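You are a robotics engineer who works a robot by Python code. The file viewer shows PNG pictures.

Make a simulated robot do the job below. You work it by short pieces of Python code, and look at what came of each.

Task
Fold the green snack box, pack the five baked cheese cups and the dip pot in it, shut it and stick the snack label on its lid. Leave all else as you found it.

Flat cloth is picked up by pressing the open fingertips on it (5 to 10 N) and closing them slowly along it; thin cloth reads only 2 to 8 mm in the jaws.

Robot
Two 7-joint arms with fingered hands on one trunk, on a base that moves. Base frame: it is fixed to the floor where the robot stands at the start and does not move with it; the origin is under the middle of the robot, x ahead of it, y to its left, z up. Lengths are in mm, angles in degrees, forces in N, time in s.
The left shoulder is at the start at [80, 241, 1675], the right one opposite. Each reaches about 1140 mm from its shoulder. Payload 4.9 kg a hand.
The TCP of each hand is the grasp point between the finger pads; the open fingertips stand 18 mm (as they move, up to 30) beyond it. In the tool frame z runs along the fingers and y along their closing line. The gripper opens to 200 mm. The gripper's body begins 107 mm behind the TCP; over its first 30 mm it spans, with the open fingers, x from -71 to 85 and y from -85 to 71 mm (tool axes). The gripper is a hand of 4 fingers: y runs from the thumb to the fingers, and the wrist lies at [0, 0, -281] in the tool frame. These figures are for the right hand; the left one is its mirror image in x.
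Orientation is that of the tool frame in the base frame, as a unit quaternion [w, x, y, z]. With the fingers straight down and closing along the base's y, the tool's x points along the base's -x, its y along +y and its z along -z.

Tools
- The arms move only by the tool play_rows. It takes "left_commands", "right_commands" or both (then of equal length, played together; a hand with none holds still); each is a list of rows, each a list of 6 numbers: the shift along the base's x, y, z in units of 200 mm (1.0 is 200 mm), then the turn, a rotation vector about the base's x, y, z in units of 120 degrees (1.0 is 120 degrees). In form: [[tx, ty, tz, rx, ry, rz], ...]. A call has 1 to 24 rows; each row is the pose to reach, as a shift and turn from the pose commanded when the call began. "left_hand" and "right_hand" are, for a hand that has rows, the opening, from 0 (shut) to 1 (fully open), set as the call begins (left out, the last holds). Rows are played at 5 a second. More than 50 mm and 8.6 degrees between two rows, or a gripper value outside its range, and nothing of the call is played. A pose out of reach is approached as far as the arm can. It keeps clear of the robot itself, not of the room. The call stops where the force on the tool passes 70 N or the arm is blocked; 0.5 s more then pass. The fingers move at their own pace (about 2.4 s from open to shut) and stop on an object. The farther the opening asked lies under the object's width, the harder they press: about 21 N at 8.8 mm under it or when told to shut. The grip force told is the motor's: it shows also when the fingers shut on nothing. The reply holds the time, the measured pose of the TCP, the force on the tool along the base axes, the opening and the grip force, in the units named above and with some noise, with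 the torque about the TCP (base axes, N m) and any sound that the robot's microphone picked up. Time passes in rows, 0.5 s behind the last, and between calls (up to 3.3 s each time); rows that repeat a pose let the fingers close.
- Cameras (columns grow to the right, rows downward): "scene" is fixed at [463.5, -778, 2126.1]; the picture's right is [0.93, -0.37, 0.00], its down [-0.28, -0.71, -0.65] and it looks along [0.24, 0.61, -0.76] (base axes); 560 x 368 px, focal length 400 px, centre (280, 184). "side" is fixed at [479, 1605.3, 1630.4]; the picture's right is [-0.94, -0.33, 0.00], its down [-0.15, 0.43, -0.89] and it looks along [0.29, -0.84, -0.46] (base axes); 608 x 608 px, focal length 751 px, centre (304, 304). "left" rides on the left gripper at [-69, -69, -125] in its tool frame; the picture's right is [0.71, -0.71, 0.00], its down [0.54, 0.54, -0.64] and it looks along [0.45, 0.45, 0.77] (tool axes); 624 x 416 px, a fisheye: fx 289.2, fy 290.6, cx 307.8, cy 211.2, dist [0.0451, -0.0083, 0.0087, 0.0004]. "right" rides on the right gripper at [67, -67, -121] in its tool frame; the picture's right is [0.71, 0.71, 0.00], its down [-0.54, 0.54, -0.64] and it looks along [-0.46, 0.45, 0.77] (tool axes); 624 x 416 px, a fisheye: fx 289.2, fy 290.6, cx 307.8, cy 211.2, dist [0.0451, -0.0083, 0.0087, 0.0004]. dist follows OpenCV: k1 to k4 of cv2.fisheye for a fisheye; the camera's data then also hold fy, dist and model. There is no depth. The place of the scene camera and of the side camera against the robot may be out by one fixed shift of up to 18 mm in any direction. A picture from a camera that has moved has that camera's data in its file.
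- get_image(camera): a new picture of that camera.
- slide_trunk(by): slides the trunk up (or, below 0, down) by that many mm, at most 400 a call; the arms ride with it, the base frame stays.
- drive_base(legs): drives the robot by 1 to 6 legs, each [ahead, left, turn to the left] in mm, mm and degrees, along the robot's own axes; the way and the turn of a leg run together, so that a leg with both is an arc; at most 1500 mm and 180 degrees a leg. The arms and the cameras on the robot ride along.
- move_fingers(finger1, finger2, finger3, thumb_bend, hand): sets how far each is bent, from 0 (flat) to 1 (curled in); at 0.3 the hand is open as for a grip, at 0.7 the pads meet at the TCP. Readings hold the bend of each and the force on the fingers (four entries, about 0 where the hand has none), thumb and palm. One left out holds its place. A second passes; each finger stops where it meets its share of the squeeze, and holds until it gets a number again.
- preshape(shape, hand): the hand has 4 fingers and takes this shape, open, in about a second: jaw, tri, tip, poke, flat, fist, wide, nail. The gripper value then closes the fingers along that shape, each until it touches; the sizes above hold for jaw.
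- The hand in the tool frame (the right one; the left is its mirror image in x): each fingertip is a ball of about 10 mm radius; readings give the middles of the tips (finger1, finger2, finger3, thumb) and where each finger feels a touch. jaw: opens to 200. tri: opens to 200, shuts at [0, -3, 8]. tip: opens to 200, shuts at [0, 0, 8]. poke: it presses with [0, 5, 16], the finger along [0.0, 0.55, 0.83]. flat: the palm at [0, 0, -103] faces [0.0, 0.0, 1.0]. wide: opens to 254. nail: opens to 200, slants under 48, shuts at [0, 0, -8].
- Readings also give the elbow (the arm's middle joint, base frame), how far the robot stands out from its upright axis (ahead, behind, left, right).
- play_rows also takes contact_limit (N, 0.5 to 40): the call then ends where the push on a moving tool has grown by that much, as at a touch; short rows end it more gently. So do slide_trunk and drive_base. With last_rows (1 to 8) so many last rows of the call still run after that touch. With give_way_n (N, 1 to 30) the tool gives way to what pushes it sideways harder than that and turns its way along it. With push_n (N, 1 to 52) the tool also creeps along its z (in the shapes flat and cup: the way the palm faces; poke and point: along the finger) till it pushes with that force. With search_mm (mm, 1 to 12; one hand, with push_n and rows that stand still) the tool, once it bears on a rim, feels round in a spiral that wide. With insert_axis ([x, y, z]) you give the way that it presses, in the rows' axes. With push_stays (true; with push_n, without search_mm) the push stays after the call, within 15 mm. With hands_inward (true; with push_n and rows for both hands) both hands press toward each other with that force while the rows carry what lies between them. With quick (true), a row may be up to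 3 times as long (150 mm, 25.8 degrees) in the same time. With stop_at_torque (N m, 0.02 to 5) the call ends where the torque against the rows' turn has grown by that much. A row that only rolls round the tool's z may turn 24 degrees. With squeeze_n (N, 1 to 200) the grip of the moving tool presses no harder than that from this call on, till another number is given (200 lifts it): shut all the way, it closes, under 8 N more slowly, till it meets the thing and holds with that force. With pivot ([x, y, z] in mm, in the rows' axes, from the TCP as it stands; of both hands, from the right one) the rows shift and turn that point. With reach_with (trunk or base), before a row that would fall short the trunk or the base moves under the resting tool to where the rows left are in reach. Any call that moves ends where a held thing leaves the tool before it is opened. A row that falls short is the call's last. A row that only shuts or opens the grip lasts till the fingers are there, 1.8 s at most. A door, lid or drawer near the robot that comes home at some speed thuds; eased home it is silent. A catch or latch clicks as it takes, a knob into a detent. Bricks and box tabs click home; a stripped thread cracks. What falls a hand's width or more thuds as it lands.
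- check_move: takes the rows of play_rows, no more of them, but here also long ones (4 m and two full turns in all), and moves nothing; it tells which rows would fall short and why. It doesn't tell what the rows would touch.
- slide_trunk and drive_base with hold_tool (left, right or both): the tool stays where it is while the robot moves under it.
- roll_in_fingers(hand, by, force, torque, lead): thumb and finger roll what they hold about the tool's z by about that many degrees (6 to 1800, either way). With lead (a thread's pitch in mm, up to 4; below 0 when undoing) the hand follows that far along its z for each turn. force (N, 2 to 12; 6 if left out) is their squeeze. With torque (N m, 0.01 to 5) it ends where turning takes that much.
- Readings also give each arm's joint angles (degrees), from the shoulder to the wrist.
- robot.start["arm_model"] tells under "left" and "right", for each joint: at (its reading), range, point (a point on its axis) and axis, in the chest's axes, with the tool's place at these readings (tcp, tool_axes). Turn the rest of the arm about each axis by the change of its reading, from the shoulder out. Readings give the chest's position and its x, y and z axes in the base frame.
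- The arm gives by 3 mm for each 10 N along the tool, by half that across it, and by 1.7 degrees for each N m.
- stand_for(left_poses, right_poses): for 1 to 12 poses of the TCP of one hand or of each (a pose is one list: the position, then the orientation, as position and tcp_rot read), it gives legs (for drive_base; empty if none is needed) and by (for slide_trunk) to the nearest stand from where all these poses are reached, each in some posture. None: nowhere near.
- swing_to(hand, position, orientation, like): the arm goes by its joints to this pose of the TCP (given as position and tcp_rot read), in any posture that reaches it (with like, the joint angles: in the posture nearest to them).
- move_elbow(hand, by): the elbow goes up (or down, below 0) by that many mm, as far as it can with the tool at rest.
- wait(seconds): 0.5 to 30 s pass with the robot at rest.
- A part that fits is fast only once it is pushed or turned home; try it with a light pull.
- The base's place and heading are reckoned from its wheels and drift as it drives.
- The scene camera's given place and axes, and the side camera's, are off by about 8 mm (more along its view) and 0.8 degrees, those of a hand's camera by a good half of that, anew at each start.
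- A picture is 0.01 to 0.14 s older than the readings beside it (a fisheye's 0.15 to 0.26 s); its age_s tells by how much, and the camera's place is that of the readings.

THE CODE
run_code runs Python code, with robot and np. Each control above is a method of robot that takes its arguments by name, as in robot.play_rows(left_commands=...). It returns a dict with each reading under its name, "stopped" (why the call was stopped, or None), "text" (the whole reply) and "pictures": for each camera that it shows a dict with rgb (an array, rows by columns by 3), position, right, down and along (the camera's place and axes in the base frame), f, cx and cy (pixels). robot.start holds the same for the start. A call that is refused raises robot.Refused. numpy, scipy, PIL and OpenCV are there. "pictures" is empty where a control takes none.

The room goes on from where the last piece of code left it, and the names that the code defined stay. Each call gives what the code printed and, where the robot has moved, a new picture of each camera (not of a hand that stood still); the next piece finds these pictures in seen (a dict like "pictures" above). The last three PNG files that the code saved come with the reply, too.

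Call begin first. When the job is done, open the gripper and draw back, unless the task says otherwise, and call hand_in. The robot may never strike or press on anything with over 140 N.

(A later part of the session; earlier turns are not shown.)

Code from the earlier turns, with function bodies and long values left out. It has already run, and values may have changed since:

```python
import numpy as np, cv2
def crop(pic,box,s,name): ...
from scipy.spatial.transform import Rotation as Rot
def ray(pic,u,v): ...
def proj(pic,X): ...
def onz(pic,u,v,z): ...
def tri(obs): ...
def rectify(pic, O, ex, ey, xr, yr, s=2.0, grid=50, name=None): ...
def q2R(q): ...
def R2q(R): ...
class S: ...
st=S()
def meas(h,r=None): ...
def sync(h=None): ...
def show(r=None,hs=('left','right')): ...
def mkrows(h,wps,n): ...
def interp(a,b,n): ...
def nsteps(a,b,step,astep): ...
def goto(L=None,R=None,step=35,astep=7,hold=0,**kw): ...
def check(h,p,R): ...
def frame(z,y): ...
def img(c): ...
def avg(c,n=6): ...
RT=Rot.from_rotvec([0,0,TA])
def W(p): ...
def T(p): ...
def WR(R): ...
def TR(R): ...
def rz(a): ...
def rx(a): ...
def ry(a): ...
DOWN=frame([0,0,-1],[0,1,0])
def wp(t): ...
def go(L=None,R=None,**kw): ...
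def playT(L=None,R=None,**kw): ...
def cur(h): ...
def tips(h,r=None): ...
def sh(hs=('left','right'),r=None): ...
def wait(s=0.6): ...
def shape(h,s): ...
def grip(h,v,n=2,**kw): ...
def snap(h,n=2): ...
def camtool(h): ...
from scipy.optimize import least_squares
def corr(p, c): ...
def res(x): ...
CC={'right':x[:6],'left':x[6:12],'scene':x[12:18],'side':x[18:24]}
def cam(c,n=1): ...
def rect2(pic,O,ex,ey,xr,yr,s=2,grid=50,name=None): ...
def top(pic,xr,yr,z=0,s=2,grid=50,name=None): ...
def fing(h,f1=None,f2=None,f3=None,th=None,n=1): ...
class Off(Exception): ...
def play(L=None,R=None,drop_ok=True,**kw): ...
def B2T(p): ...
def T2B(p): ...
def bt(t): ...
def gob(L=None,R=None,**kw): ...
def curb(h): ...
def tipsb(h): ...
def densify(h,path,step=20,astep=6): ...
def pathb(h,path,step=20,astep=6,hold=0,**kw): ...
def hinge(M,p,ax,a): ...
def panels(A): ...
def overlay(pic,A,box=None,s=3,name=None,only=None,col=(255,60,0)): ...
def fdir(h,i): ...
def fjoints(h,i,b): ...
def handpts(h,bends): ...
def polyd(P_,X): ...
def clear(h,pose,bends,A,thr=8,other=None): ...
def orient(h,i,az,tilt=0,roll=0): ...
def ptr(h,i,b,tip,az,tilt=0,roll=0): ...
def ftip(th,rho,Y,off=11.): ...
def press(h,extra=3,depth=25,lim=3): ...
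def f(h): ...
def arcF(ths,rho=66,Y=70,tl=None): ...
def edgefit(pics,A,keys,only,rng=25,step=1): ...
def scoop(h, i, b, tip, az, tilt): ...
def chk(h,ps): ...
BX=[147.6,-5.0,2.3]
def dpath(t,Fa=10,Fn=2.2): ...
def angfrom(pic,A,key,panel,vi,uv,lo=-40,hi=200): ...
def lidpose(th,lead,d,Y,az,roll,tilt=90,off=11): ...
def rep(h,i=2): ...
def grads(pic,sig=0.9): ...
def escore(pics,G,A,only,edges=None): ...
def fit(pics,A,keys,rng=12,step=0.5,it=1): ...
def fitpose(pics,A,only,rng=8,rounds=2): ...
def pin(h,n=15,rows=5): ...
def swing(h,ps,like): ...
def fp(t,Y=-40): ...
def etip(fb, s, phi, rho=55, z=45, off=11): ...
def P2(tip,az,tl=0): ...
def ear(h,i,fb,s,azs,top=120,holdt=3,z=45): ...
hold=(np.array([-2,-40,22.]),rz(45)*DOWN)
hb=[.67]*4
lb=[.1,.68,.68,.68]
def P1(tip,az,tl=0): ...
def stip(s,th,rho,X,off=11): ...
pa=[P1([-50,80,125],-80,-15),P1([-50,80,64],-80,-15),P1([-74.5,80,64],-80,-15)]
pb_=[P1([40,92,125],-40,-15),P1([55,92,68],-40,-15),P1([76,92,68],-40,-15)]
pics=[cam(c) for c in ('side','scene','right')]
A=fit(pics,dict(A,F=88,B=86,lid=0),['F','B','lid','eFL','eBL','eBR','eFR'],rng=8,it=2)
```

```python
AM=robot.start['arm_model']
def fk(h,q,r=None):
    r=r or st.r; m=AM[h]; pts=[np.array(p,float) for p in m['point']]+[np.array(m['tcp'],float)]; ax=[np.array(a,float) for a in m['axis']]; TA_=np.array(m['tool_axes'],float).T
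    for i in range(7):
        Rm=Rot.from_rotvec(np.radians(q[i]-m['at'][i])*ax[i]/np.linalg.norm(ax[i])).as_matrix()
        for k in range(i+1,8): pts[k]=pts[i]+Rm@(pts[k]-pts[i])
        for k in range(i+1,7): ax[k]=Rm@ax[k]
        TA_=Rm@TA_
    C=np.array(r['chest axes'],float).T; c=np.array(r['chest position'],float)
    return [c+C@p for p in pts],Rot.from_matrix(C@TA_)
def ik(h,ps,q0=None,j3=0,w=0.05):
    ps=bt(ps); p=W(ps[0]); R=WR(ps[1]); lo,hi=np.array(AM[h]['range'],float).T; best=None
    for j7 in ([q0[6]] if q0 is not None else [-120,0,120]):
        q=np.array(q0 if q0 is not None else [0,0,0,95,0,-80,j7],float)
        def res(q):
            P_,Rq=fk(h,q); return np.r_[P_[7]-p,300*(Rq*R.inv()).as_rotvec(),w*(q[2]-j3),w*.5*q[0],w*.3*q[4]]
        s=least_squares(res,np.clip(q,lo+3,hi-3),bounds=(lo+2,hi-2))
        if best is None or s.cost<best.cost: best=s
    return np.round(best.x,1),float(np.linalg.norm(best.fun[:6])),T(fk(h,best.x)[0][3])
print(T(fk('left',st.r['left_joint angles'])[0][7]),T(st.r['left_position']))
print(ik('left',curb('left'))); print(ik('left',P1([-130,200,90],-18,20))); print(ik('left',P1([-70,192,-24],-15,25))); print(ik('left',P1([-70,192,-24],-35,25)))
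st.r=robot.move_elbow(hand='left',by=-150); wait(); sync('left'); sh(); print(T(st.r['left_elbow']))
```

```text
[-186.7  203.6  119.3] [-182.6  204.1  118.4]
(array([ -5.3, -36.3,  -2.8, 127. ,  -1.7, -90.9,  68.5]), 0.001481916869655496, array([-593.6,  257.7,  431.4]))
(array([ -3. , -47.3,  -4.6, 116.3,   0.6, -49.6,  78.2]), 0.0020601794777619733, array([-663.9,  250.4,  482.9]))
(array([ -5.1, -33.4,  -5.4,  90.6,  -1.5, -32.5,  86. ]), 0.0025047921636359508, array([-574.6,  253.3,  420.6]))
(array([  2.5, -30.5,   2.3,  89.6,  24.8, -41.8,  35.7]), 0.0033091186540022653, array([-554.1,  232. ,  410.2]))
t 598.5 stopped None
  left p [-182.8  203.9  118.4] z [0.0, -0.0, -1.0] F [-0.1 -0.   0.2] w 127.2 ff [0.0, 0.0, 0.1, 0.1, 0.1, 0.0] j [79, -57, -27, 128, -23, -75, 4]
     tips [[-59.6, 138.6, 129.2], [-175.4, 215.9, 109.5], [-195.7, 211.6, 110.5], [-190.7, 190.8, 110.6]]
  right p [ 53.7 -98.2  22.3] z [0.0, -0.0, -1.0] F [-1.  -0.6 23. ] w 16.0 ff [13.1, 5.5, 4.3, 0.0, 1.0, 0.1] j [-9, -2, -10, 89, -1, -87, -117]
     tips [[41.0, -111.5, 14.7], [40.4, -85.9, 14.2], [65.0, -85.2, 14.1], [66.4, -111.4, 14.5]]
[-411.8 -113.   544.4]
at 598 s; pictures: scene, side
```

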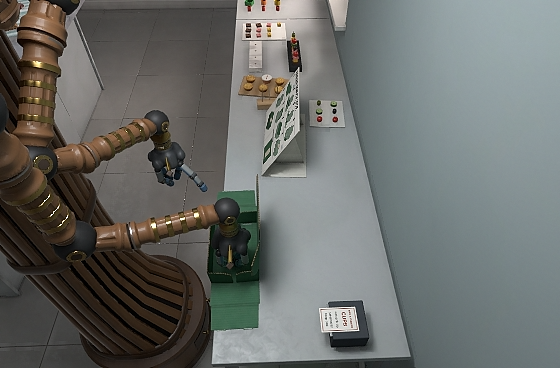

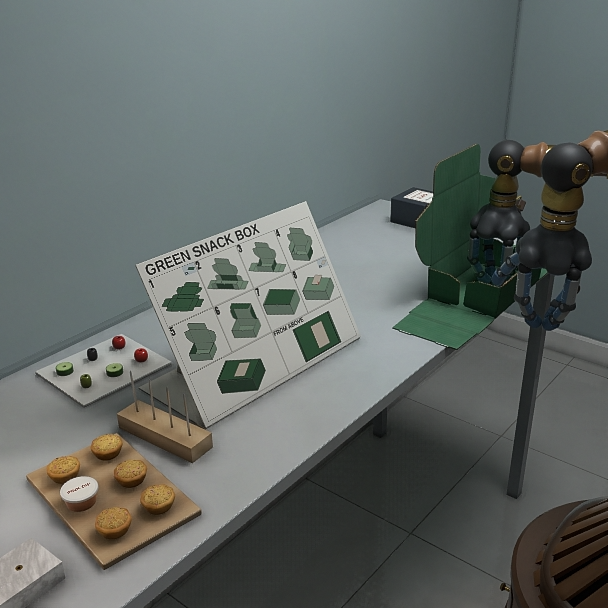

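```python
print([l for l in st.r['text'].split('\n') if not l.startswith(('left_','right_'))])
sync('right'); pr,Rr=curb('right'); pathb('right',[(pr+[0,0,10],Rr),(pr+[-8,0,110],Rr)],step=20)
tgt=(T2B([10,330,150]),P1([0,0,0],-45,0)[1])
print(chk('left',tgt),clear('left',tgt,lb,A,thr=30))
pl,Rl=curb('left'); gob(L=(pl+[60,110,20],Rl)); gob(L=tgt); sh(['left']); print(T(st.r['left_elbow']))
q,e,el=ik('left',tgt); print(q,e,el)
swing('left',tgt,[float(v) for v in q])
```

```text
['time: 598.5', 'trunk travel left (down, up): [-694.0, 146.0]', 'robot x, y, heading: [147.3, 200.2, -19.1]', 'stands out: [562.0, 300.0, 340.0, 332.0]', 'chest position: [148.8, 199.5, 1677.3]', 'chest axes: [[0.9447, -0.3278, -0.0004], [0.3278, 0.9447, 0.0006], [0.0002, -0.0007, 1.0]]']
every row is in reach 
t 603.6 stopped None
  left p [  8.6 330.  147.7] z [-0.0, 0.0, -1.0] F [ 0.2 -1.4  0.5] w 127.2 ff [0.0, 0.0, 0.0, 0.1, 0.0, 0.0] j [92, -24, -58, 114, -21, -99, 6]
     tips [[111.7, 235.9, 157.4], [18.8, 339.8, 138.8], [-1.9, 340.7, 140.0], [-2.3, 319.4, 139.9]]
[-320.1   73.4  399.4]
[   9.9   -9.     2.8  113.3    0.4 -104.4   33.4] 0.0012810459623109945 [-389.7  237.9  368.5]
swing None [13.0, -9.0, 0.0, 114.0, 0.0, -105.0, 33.0] elbow [-388.9  233.5  368.3]
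at 609 s; pictures: scene, right, left, side
```

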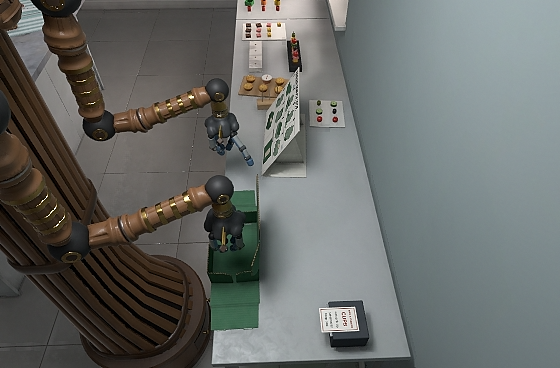

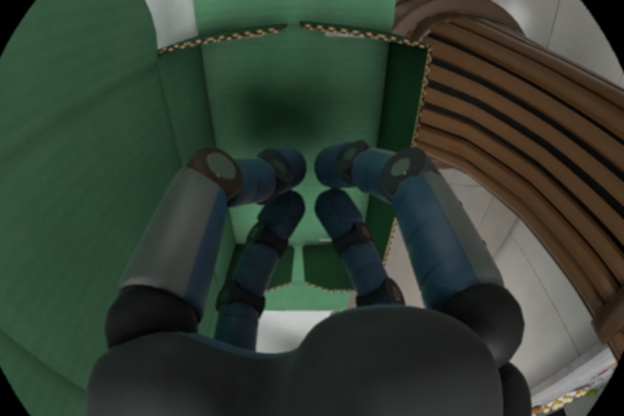

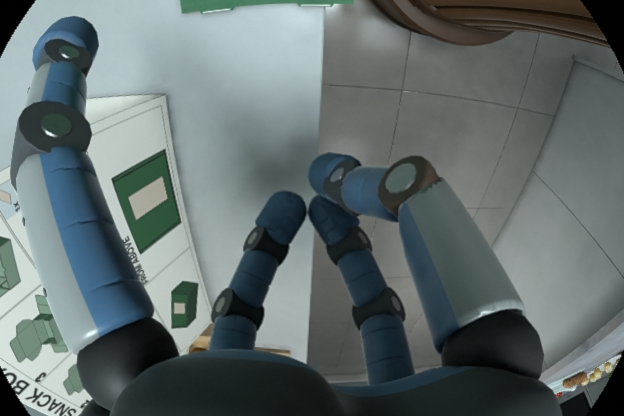

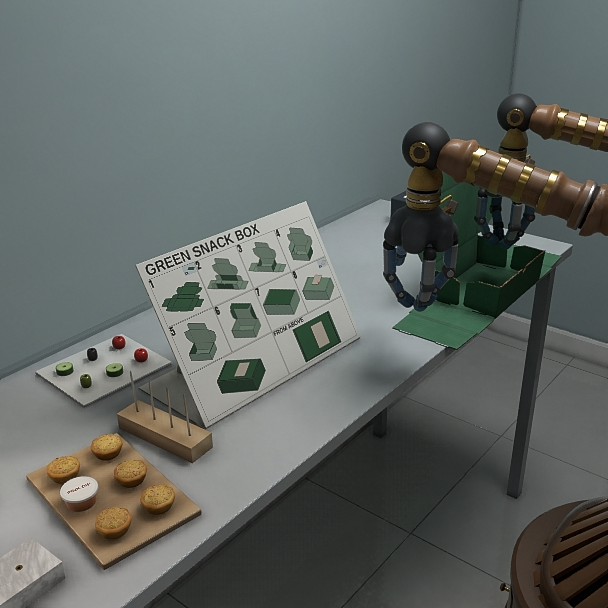

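```python
s_=cam('scene'); print(T(onz(s_,103,88,0)),T(onz(s_,20,296,0)))
st.r=robot.drive_base(legs=[[-140,-50,0]]); print(st.r['stopped'],st.r['robot x, y, heading']); wait(1.5); sync()
gob(R=([-10,-40,140],hold[1])); wait(); sync()
pr_=cam('right'); fitpose([pr_],A,['F','eFR','eBR','B','eFL','eBL','sR','base'],rng=6)
overlay(pr_,A,None,2,'a.png'); overlay(cam('scene'),A,(170,160,300,345),6,'c.png'); sh()
```

```text
[-1261.3  2182.4  -860.5] [-1248.4   223.8  -860.5]
None [2.0, 200.4, -19.2]
BX [ 54.8 -58.2   1.5]
t 615.6 stopped None
  left p [-129.   281.9  148.8] z [-0.0, -0.0, -1.0] F [ 0.2  0.1 -0.1] w 127.2 ff [0.0, 0.1, 0.1, 0.0, 0.0, 0.0] j [13, -9, 0, 114, 0, -105, 33]
     tips [[-25.9, 187.9, 158.8], [-118.8, 291.7, 139.8], [-139.6, 292.6, 141.0], [-140.0, 271.2, 141.1]]
  right p [  42.8 -101.9  139.5] z [-0.01, 0.0, -1.0] F [0.  0.  0.1] w 15.7 ff [0.0, 0.0, 0.0, 0.0, 0.0, 0.1] j [-11, 15, -10, 85, 3, -100, -114]
     tips [[30.0, -115.2, 132.0], [29.8, -89.6, 130.2], [55.0, -89.2, 131.3], [54.7, -113.7, 131.3]]
at 616 s; pictures: scene, right, left, side, a.png, c.png
```

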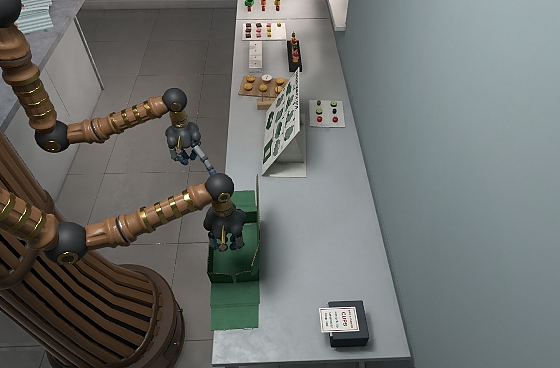

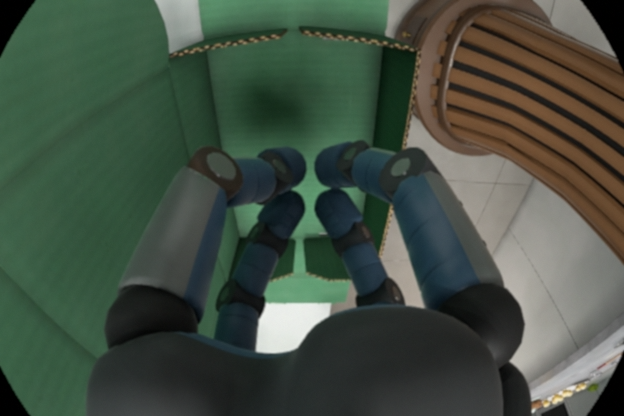

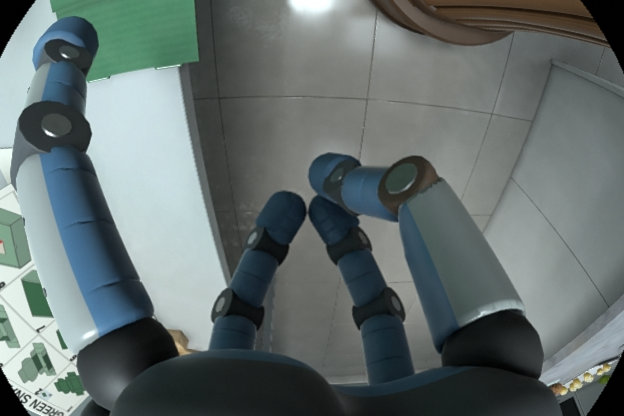

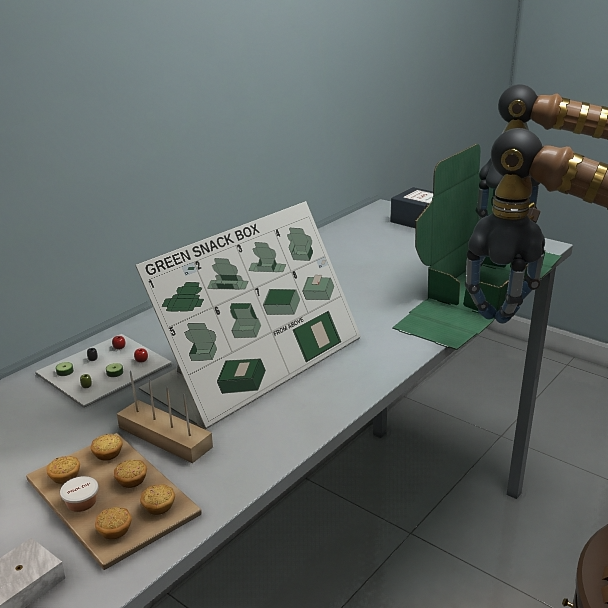

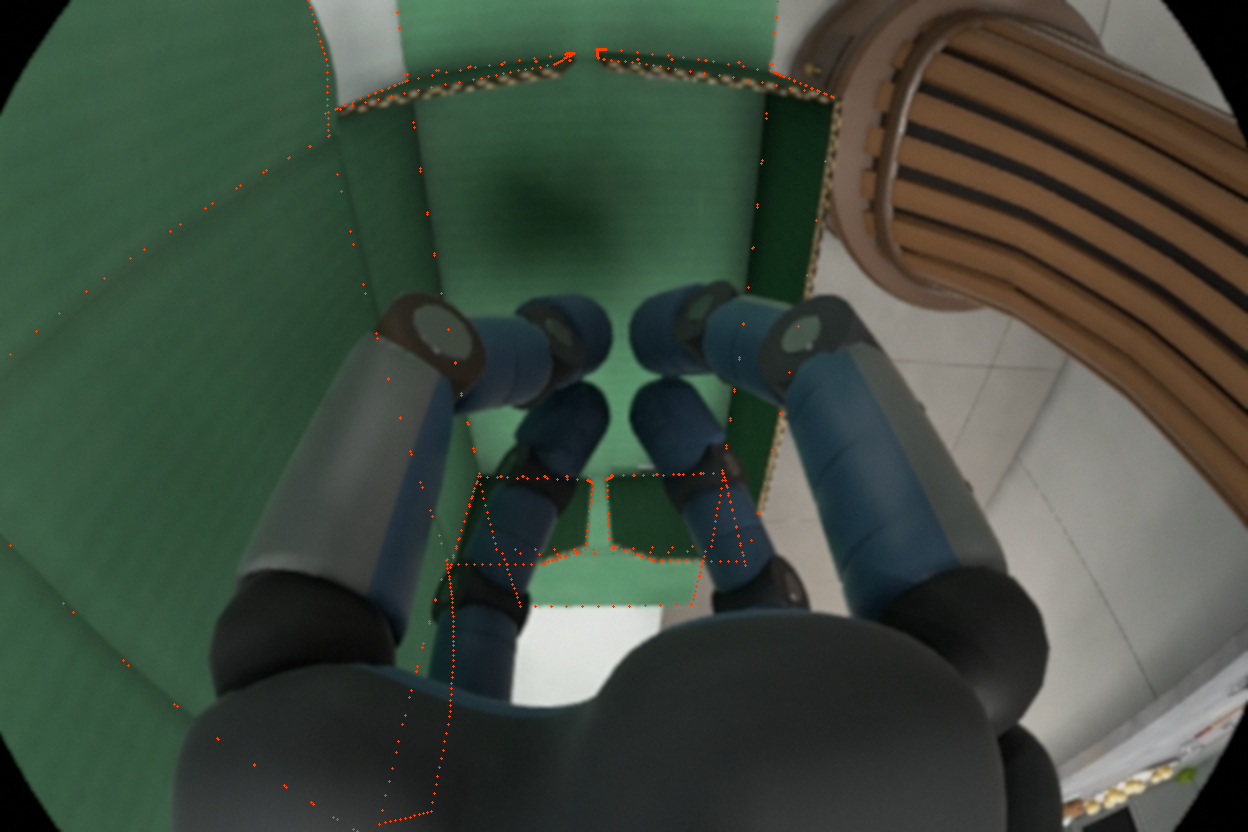

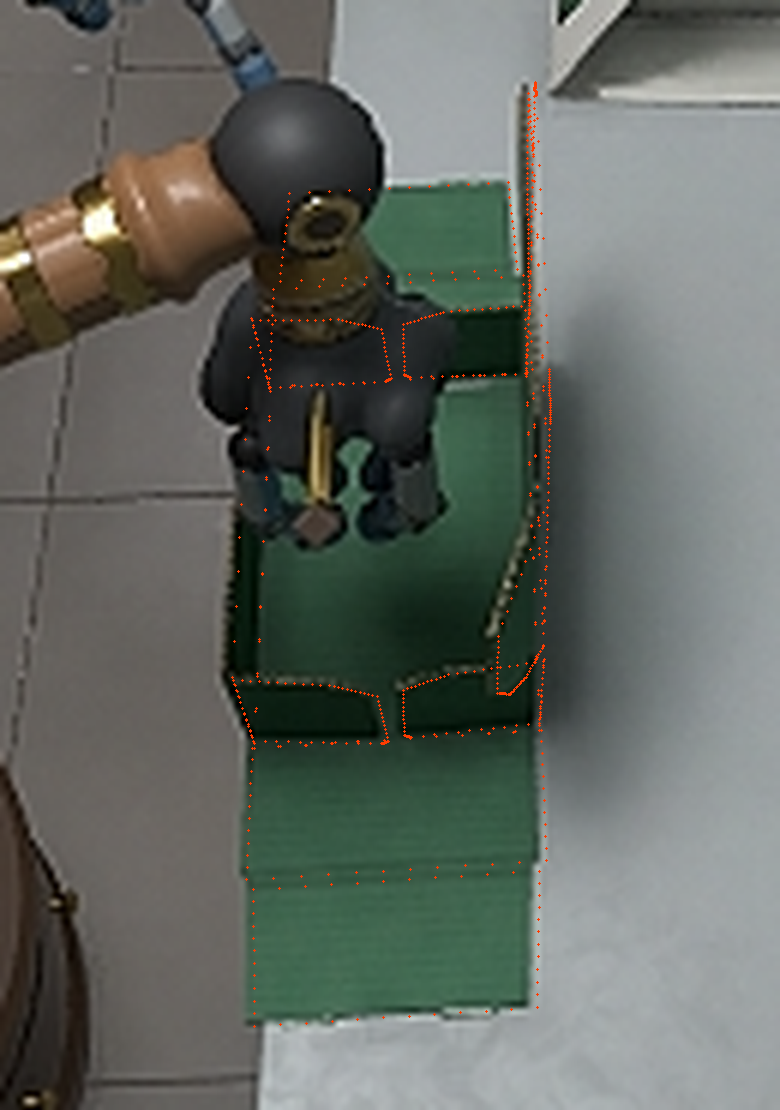

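```python
DR=np.zeros(3)
def cam(c,n=1):
    p=corr(avg(c,n),CC[c])
    if c in('scene','side'): p['position']=p['position']+RT.apply(DR)
    return p
bh=list(BX); fitpose([cam('scene'),cam('side')],A,['F','eFR','eBR','eBL','sR','iR','sL','iL'],rng=6); DR[:2]+=np.array(bh[:2])-BX[:2]; BX[:2]=bh[:2]; print(DR)
hold=(np.array([0,-42,22.]),rz(45)*DOWN)
gob(R=(hold[0]+[0,0,8],hold[1]),step=20); wait(); sync('right'); press('right',2); pin('right',22)
pathb('left',[P1([-130,200,90],-18,20),P1([-115,192,-10],-15,25),P1([-100,192,-28],-15,25)],step=25); wait(); sync('left'); sh(['left'])
pathb('left',[P1([-70,192,-24],-15,25)],step=6,hold=1); rep('left',0)
pathb('left',[P1([-70,192,-5],-15,25),P1(stip(1,15,66,-69),-15,25)],step=5,hold=1); rep('left',0)
pathb('left',[P1(stip(1,t,66,-66),-15,np.interp(t,[20,45,70,92],[25,20,12,10])) for t in (25,35,45)],step=6,hold=1); rep('left',0)
overlay(cam('side'),dict(A,sL=45),(370,130,590,360),5,'a.png')
```

```text
BX [ 52.5 -58.6   1.5]
[2.2 0.4 0. ]
  >> stopped in row 6 (right hand): the force on the tool changed by as much as was asked
touch at [ 56.4 -98.9  21.4]
t 625.9 stopped None
  left p [-170.2  158.2  -93.9] z [0.41, -0.1, -0.91] F [ 0.   0.  -0.2] w 127.2 ff [0.0, 0.0, 0.0, 0.0, 0.0, 0.1] j [12, -23, -6, 85, 10, -39, 63]
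     tips [[-51.1, 132.1, -25.4], [-162.6, 170.8, -101.7], [-180.1, 161.1, -107.3], [-171.2, 142.6, -101.2]]
  tip [-68.9 192.4 -22.2] F [-1.1  0.1 -1.1] ff [1.3, 0.0, 0.0, 0.1, 0.0, 0.0] oth [-2.3  0.6 21.6]
  tip [-69.3 194.9   4.3] F [-2.2  0.7 -3.4] ff [3.1, 0.0, 0.1, 0.1, 0.1, 0.1] oth [-0.7  0.7 21.2]
  tip [-65.4 184.7  36.6] F [-1.3  0.7 -2.1] ff [2.4, 0.0, 0.0, 0.0, 0.0, 0.0] oth [ 4.1 -1.  21.9]
at 632 s; pictures: scene, right, left, side, a.png
```

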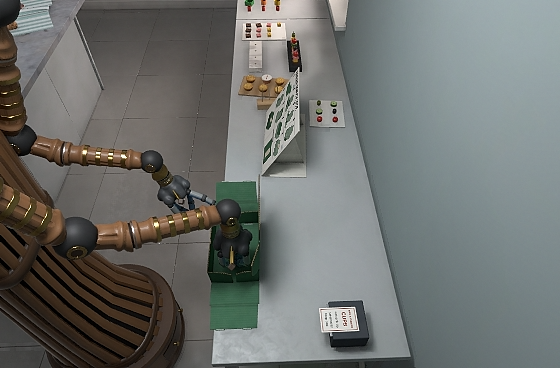

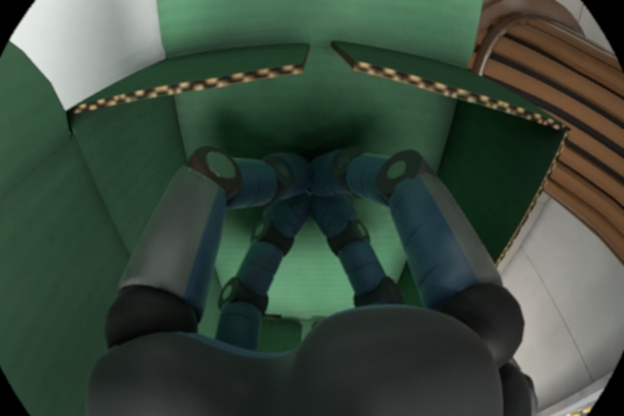

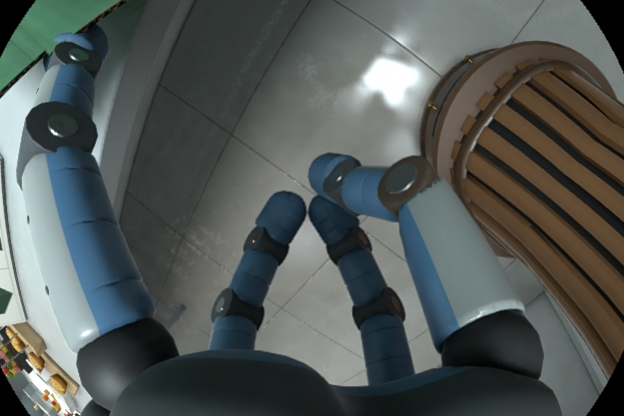

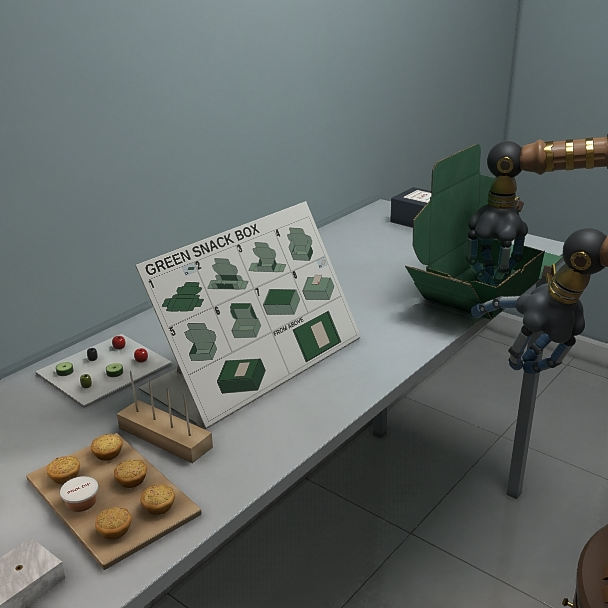

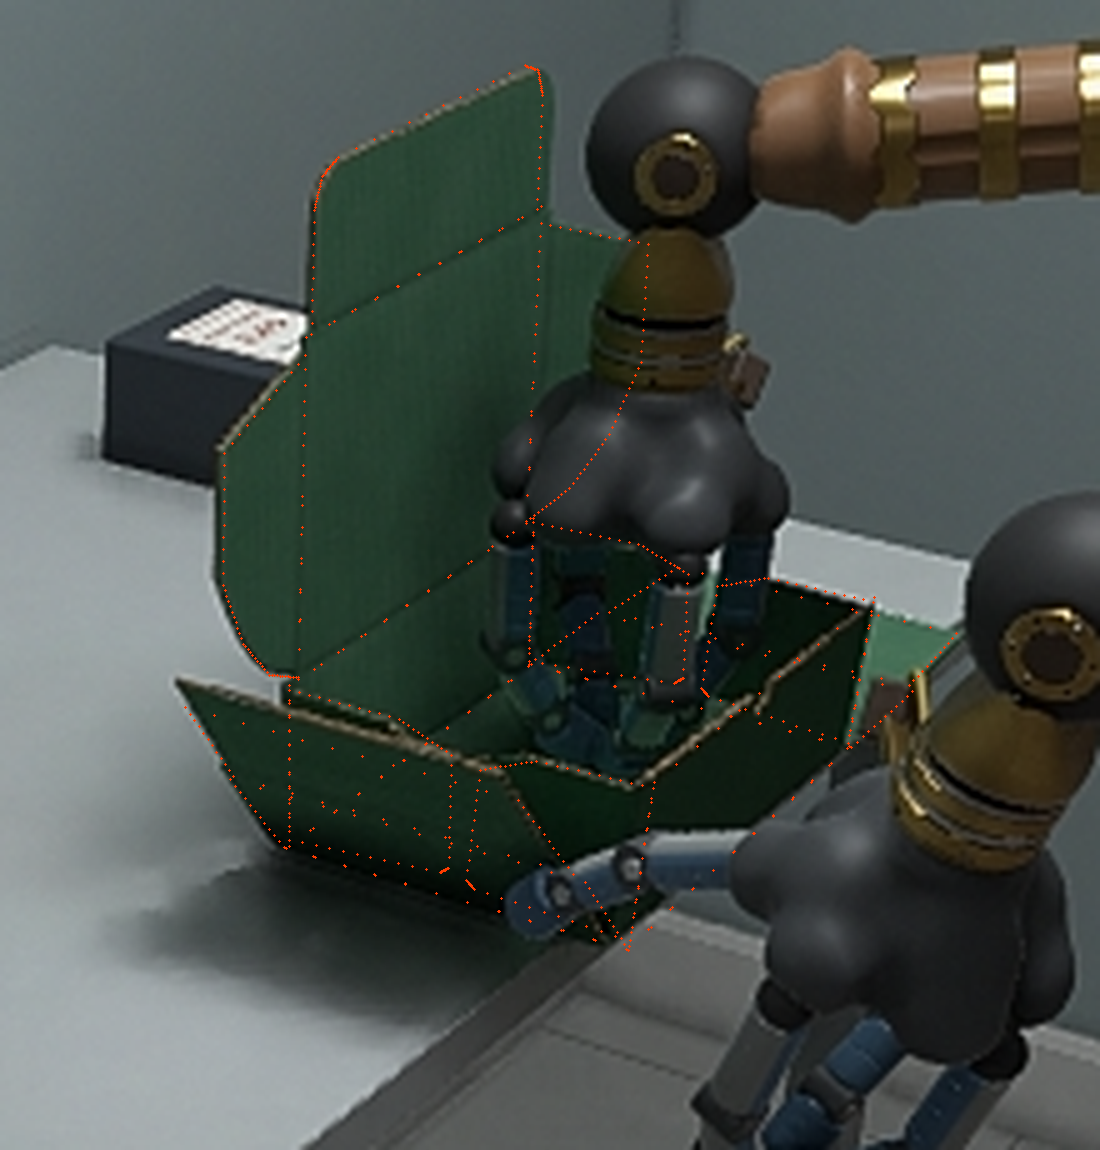

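```python
pics=[cam(c) for c in ('side','scene','right')]; fitpose(pics,A,['eFR','eBR','sR','iR','base','B'],rng=6); A=fit(pics,dict(A,sL=47),['sL','F','B','lid'],rng=8)
pathb('left',[P1(stip(1,t,64,-60),-20,np.interp(t,[20,45,70,92],[25,20,12,10])) for t in (55,65,75,85,92)],step=6,hold=1); rep('left',0)
pathb('left',[P1(stip(1,98,64,-60),-20,10)],step=4,hold=2); rep('left',0)
pics=[cam(c) for c in ('side','scene','right')]; A1=fit(pics,dict(A,sL=90),['sL','F','B','iL'],rng=8)
overlay(pics[0],A1,(370,130,590,360),5,'a.png')
wait(4); rep('left',0)
pathb('left',[P1(stip(1,t,64,-60),-20,12) for t in (85,70,55,45)],step=10); pathb('left',[P1([-125,185,50],-20,12),P1([-125,240,110],-30,5)],step=20); wait()
pics=[cam(c) for c in ('side','scene','right')]; A=fit(pics,dict(A,sL=62),['sL','F','B','iL'],rng=10)
overlay(pics[0],A,(370,130,590,360),5,'b.png'); overlay(pics[1],A,(170,160,300,345),6,'c.png')
```

```text
BX [ 57.  -57.1   0.3]
{'sL': 44.5, 'F': 90.0, 'B': 88.5, 'lid': -1.0}
  tip [-58.  139.7  65.5] F [-0.   1.4  0.6] ff [1.7, 0.0, 0.0, 0.0, 0.1, 0.1] oth [ 1.7 -1.1 22.8]
  tip [-57.5 138.3  65.7] F [-0.8  4.4  0.6] ff [4.9, 0.0, 0.1, 0.0, 0.0, 0.0] oth [ 2.4 -2.5 21.9]
{'sL': 91.0, 'F': 88.0, 'B': 87.0, 'iL': -6.0}
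  tip [-57.4 138.2  65.8] F [-0.8  4.8 -0.1] ff [4.8, 0.1, 0.0, 0.1, 0.0, 0.0] oth [ 2.3 -1.9 22. ]
{'sL': 60.5, 'F': 90.0, 'B': 88.5, 'iL': 6.5}
at 646 s; pictures: scene, left, side, a.png, b.png, c.png
```

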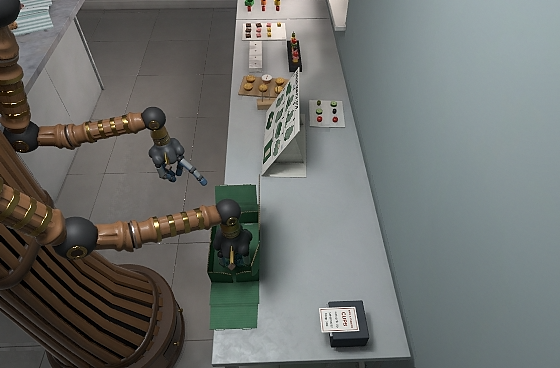

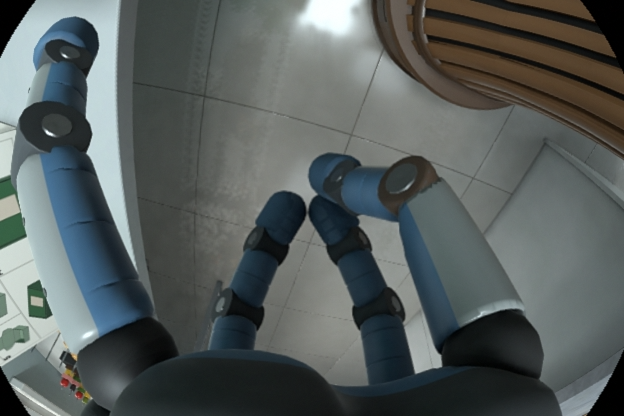

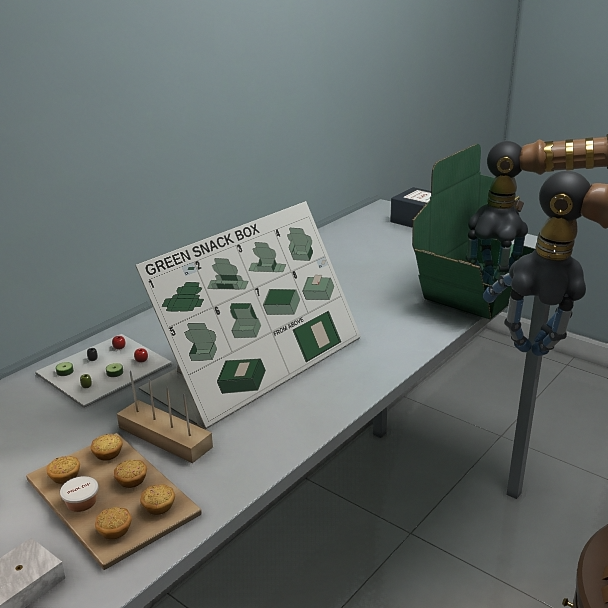

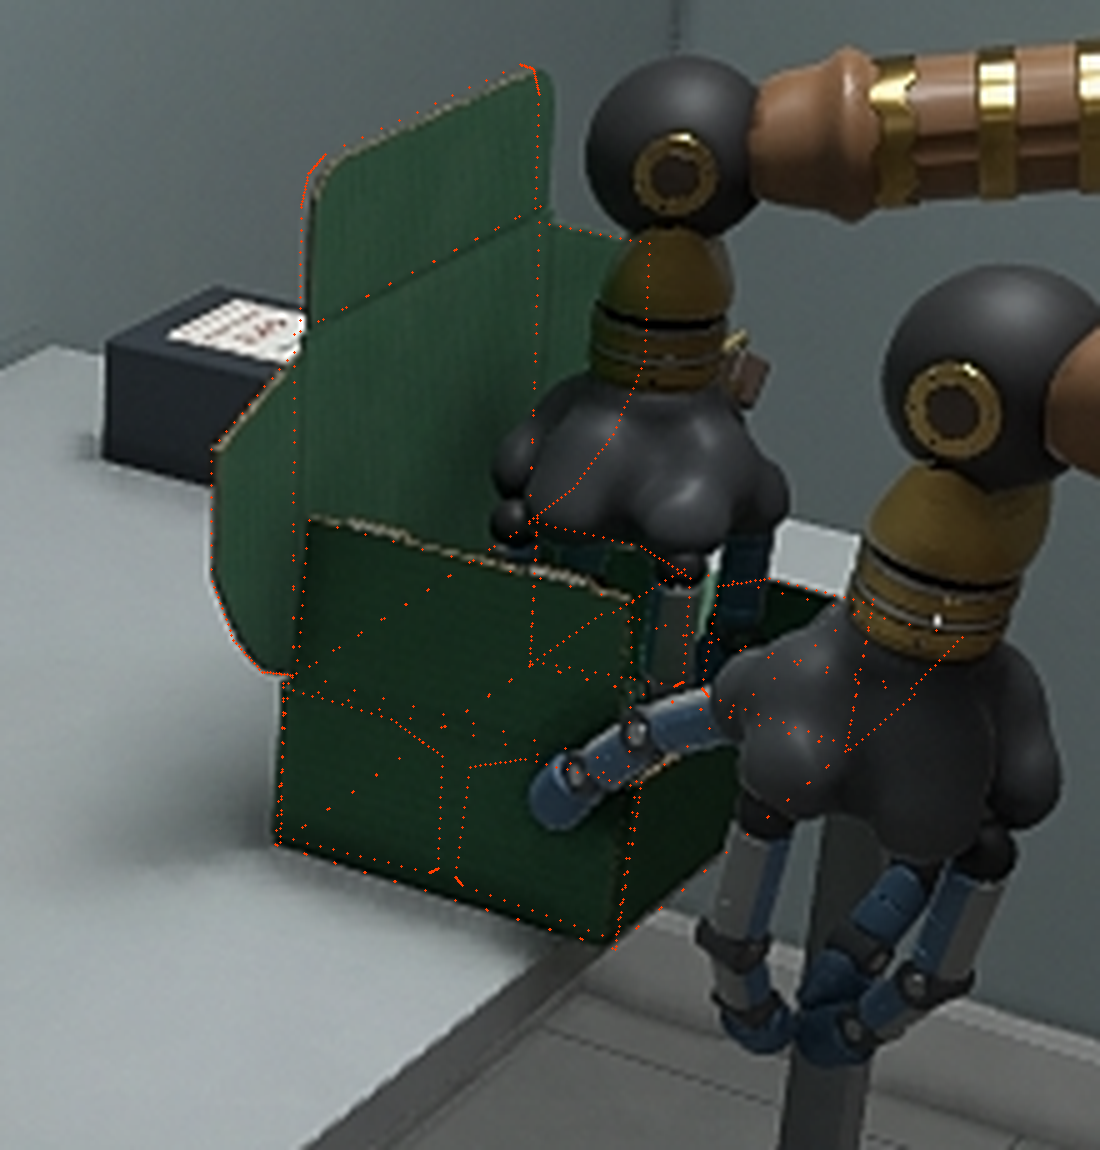

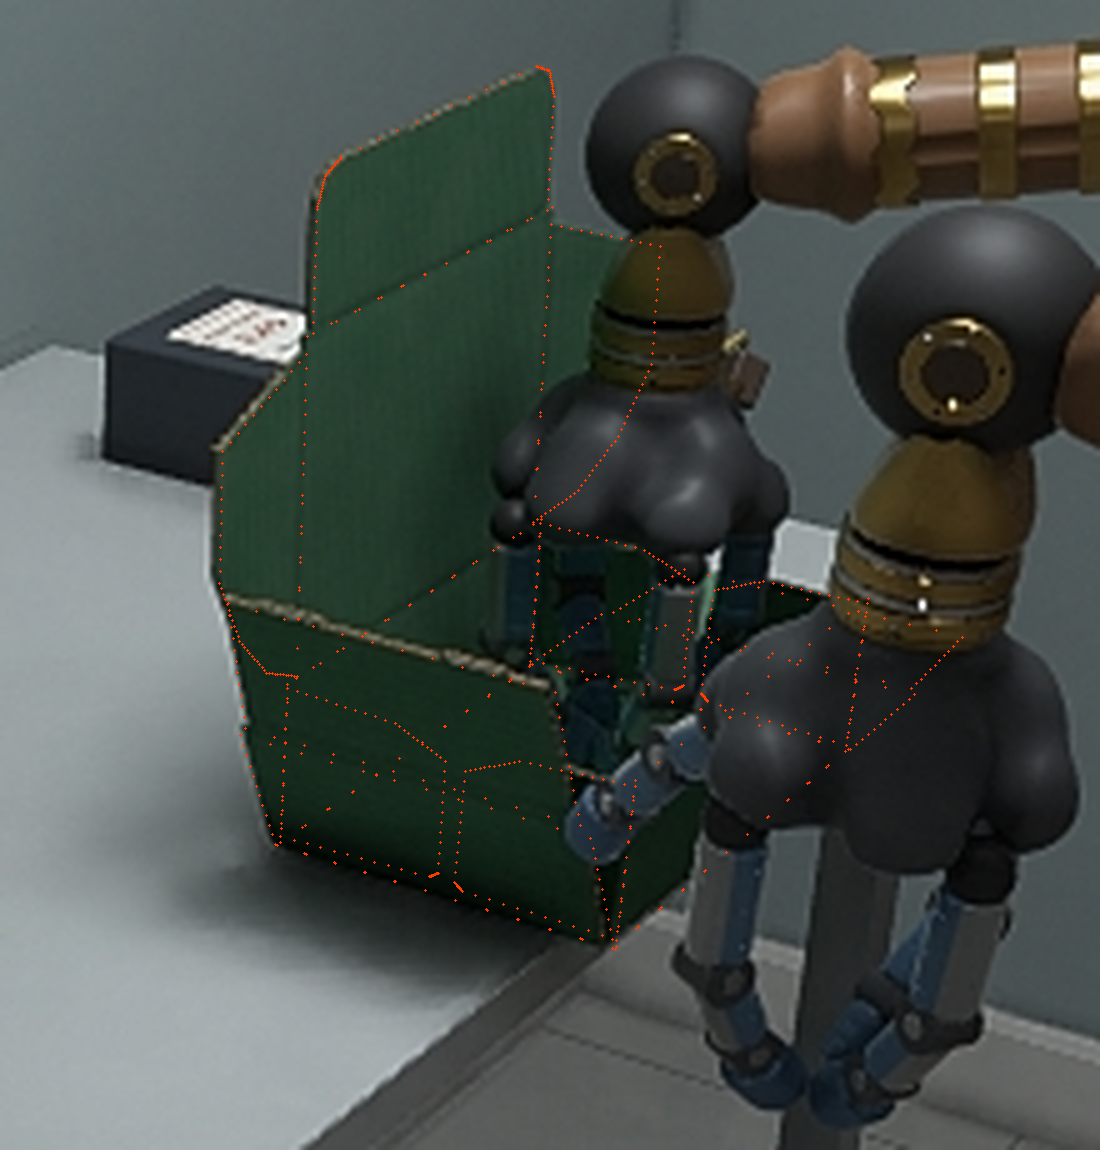

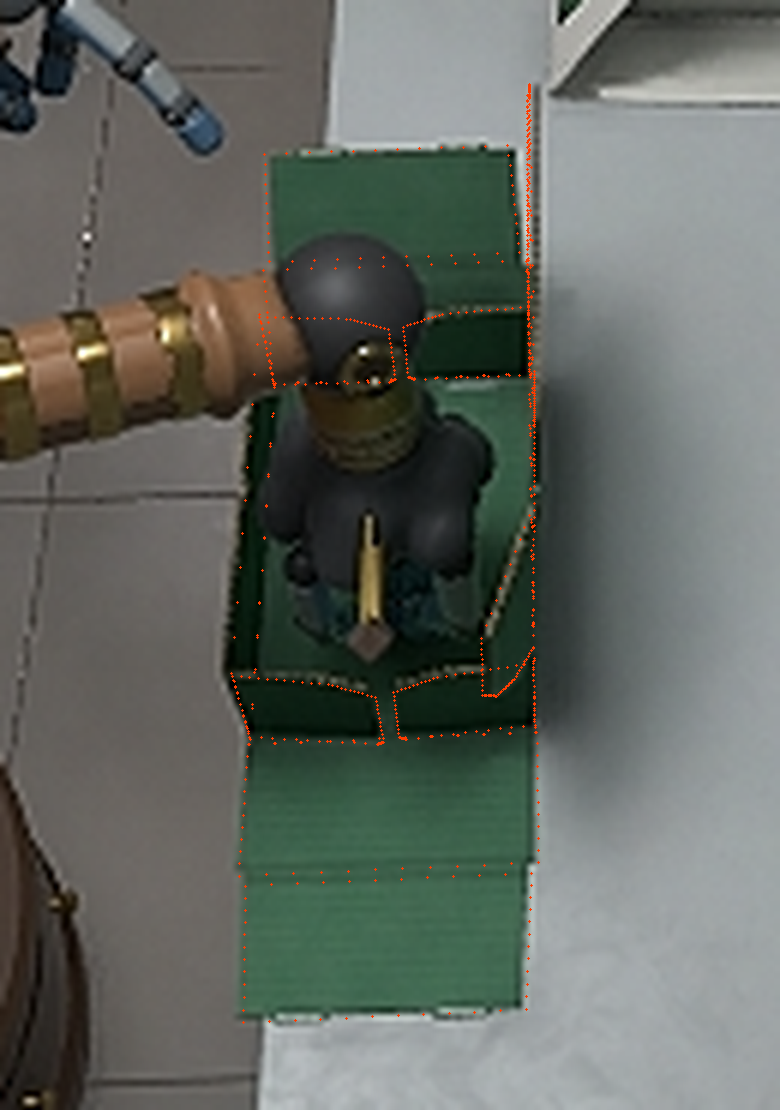

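```python
A['iL']=3
sync('right'); pr,Rr=curb('right'); pathb('right',[(pr+[0,0,10],Rr),(pr+[-8,0,105],Rr),(np.array([-120,-270,140]),rz(20)*DOWN)],step=20)
fing('right',.68,.68,.1,.68,n=2); rb=[.68,.68,.1,.68]
shape('left','jaw'); grip('left',0.2,6); hb=[.62]*4
hold=(np.array([0,35,22.]),rz(-225)*DOWN); print(clear('left',hold,hb,A,thr=15))
gob(L=([-190,200,140],rz(-135)*DOWN)); gob(L=([-170,60,140],rz(-225)*DOWN)); gob(L=([-5,35,125],hold[1])); wait(); sync()
gob(L=(hold[0]+[0,0,8],hold[1]),step=20); press('left',2); pin('left',22); sh()
def P3(tip,az,tl=0): return ptr('right',2,.1,tip,az,tl)
pp=[P3([20,-170,175],15,15),P3([88,-168,175],15,15)]
for ps in pp: print(clear('right',ps,rb,A,thr=15,other=('left',hold,hb)),chk('right',ps))
```

```text
>> stopped in row 4 (right hand): the held thing left the tool; the commanded pose is now the measured one
f1.2-base:2 f2.2-base:2 f3.2-base:2 f4.2-base:2 f1.2-table:4 f2.2-table:4 f3.2-table:4 f4.2-table:4
  >> stopped in row 6 (left hand): the force on the tool changed by as much as was asked
touch at [ 58.3 -20.8  21. ]
t 673.2 stopped None
  left p [ 58.5 -23.3  21.2] z [-0.0, -0.0, -1.0] F [-4.3  2.2 20. ] w 40.6 ff [3.8, 6.8, 2.2, 0.1, 9.7, 0.1] j [-24, 20, 4, 60, -1, -81, -115]
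     tips [[37.7, -2.4, 13.0], [37.5, -43.0, 13.3], [78.7, -43.6, 12.6], [78.4, -2.0, 13.8]]
  right p [ -61.5 -330.2  141.1] z [0.0, 0.0, -1.0] F [ 0.2 -0.  -0. ] w 5.9 ff [0.0, 0.0, 0.0, 0.0, 0.0, 0.0] j [5, -3, 1, 106, 0, -103, -115]
     tips [[-75.1, -335.4, 131.8], [-66.5, -316.3, 132.7], [68.4, -282.0, 150.6], [-55.7, -344.3, 132.8]]
 every row is in reach
f3.1-dR:-10 every row is in reach
at 673 s; pictures: scene, right, left, side
```

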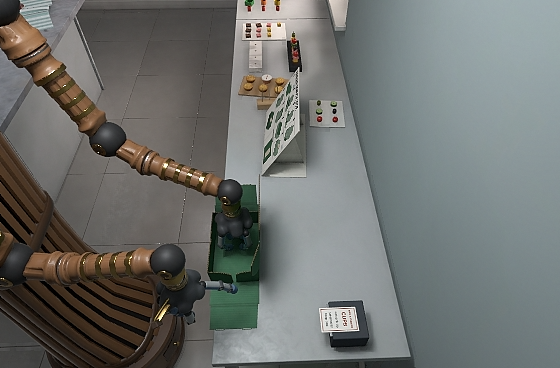

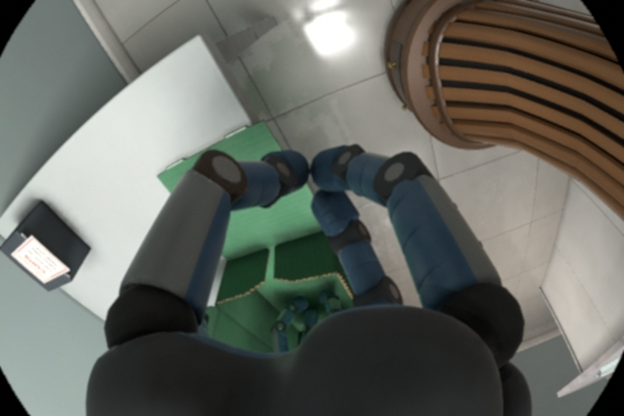

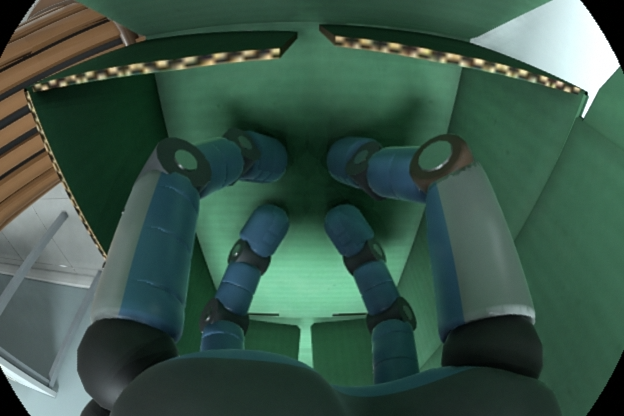

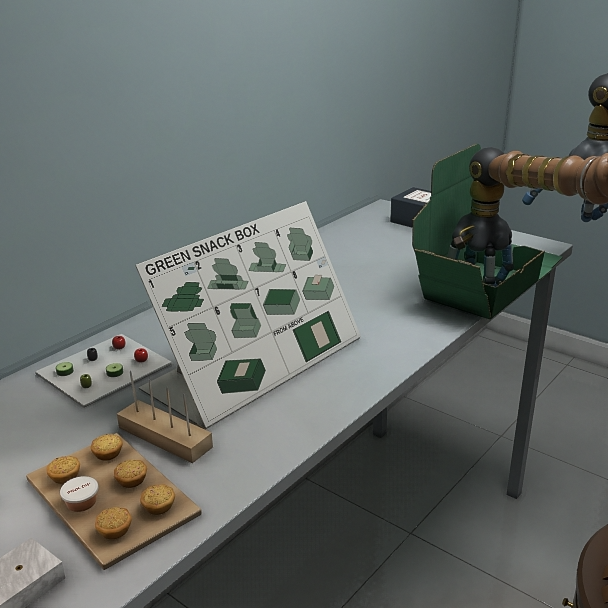

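```python
pathb('right',pp[:1],step=20); pathb('right',pp[1:],step=8,hold=2); rep('right'); wait(2)
pathb('right',[P3([10,-175,175],15,15),P3([-110,-200,90],15,20)],step=20); wait()
pics=[cam(c) for c in ('side','scene','left')]; A=fit(pics,dict(A,B=82,lid=-3,dR=20),['B','lid','dR','F'],rng=8,it=2)
overlay(pics[0],A,(370,130,590,360),5,'a.png'); overlay(pics[1],A,(170,160,300,345),6,'c.png')
for th in (60,66,72,78,84,90):
    Pn=panels(dict(A,sR=th,iR=3)); Q=Pn['dR']; Q=np.vstack([np.linspace(Q[i],Q[(i+1)%6],20) for i in range(6)]); print(th,polyd(Pn['iR'],Q).min().round(1),polyd(Pn['sR'],Q).min().round(1))
```

```text
tip [  87.8 -167.   174.4] F [-0.  0.  0.] ff [0.1, 0.0, 0.4, 0.0, 0.0, 0.0] oth [-2.9  0.4 23.5]
{'B': 87.0, 'lid': 0.5, 'dR': 18.0, 'F': 86.0}
60 22.2 33.0
66 5.9 25.1
72 0.0 18.0
78 0.1 12.6
84 1.2 8.1
90 3.7 4.4
at 683 s; pictures: scene, right, side, a.png, c.png
```

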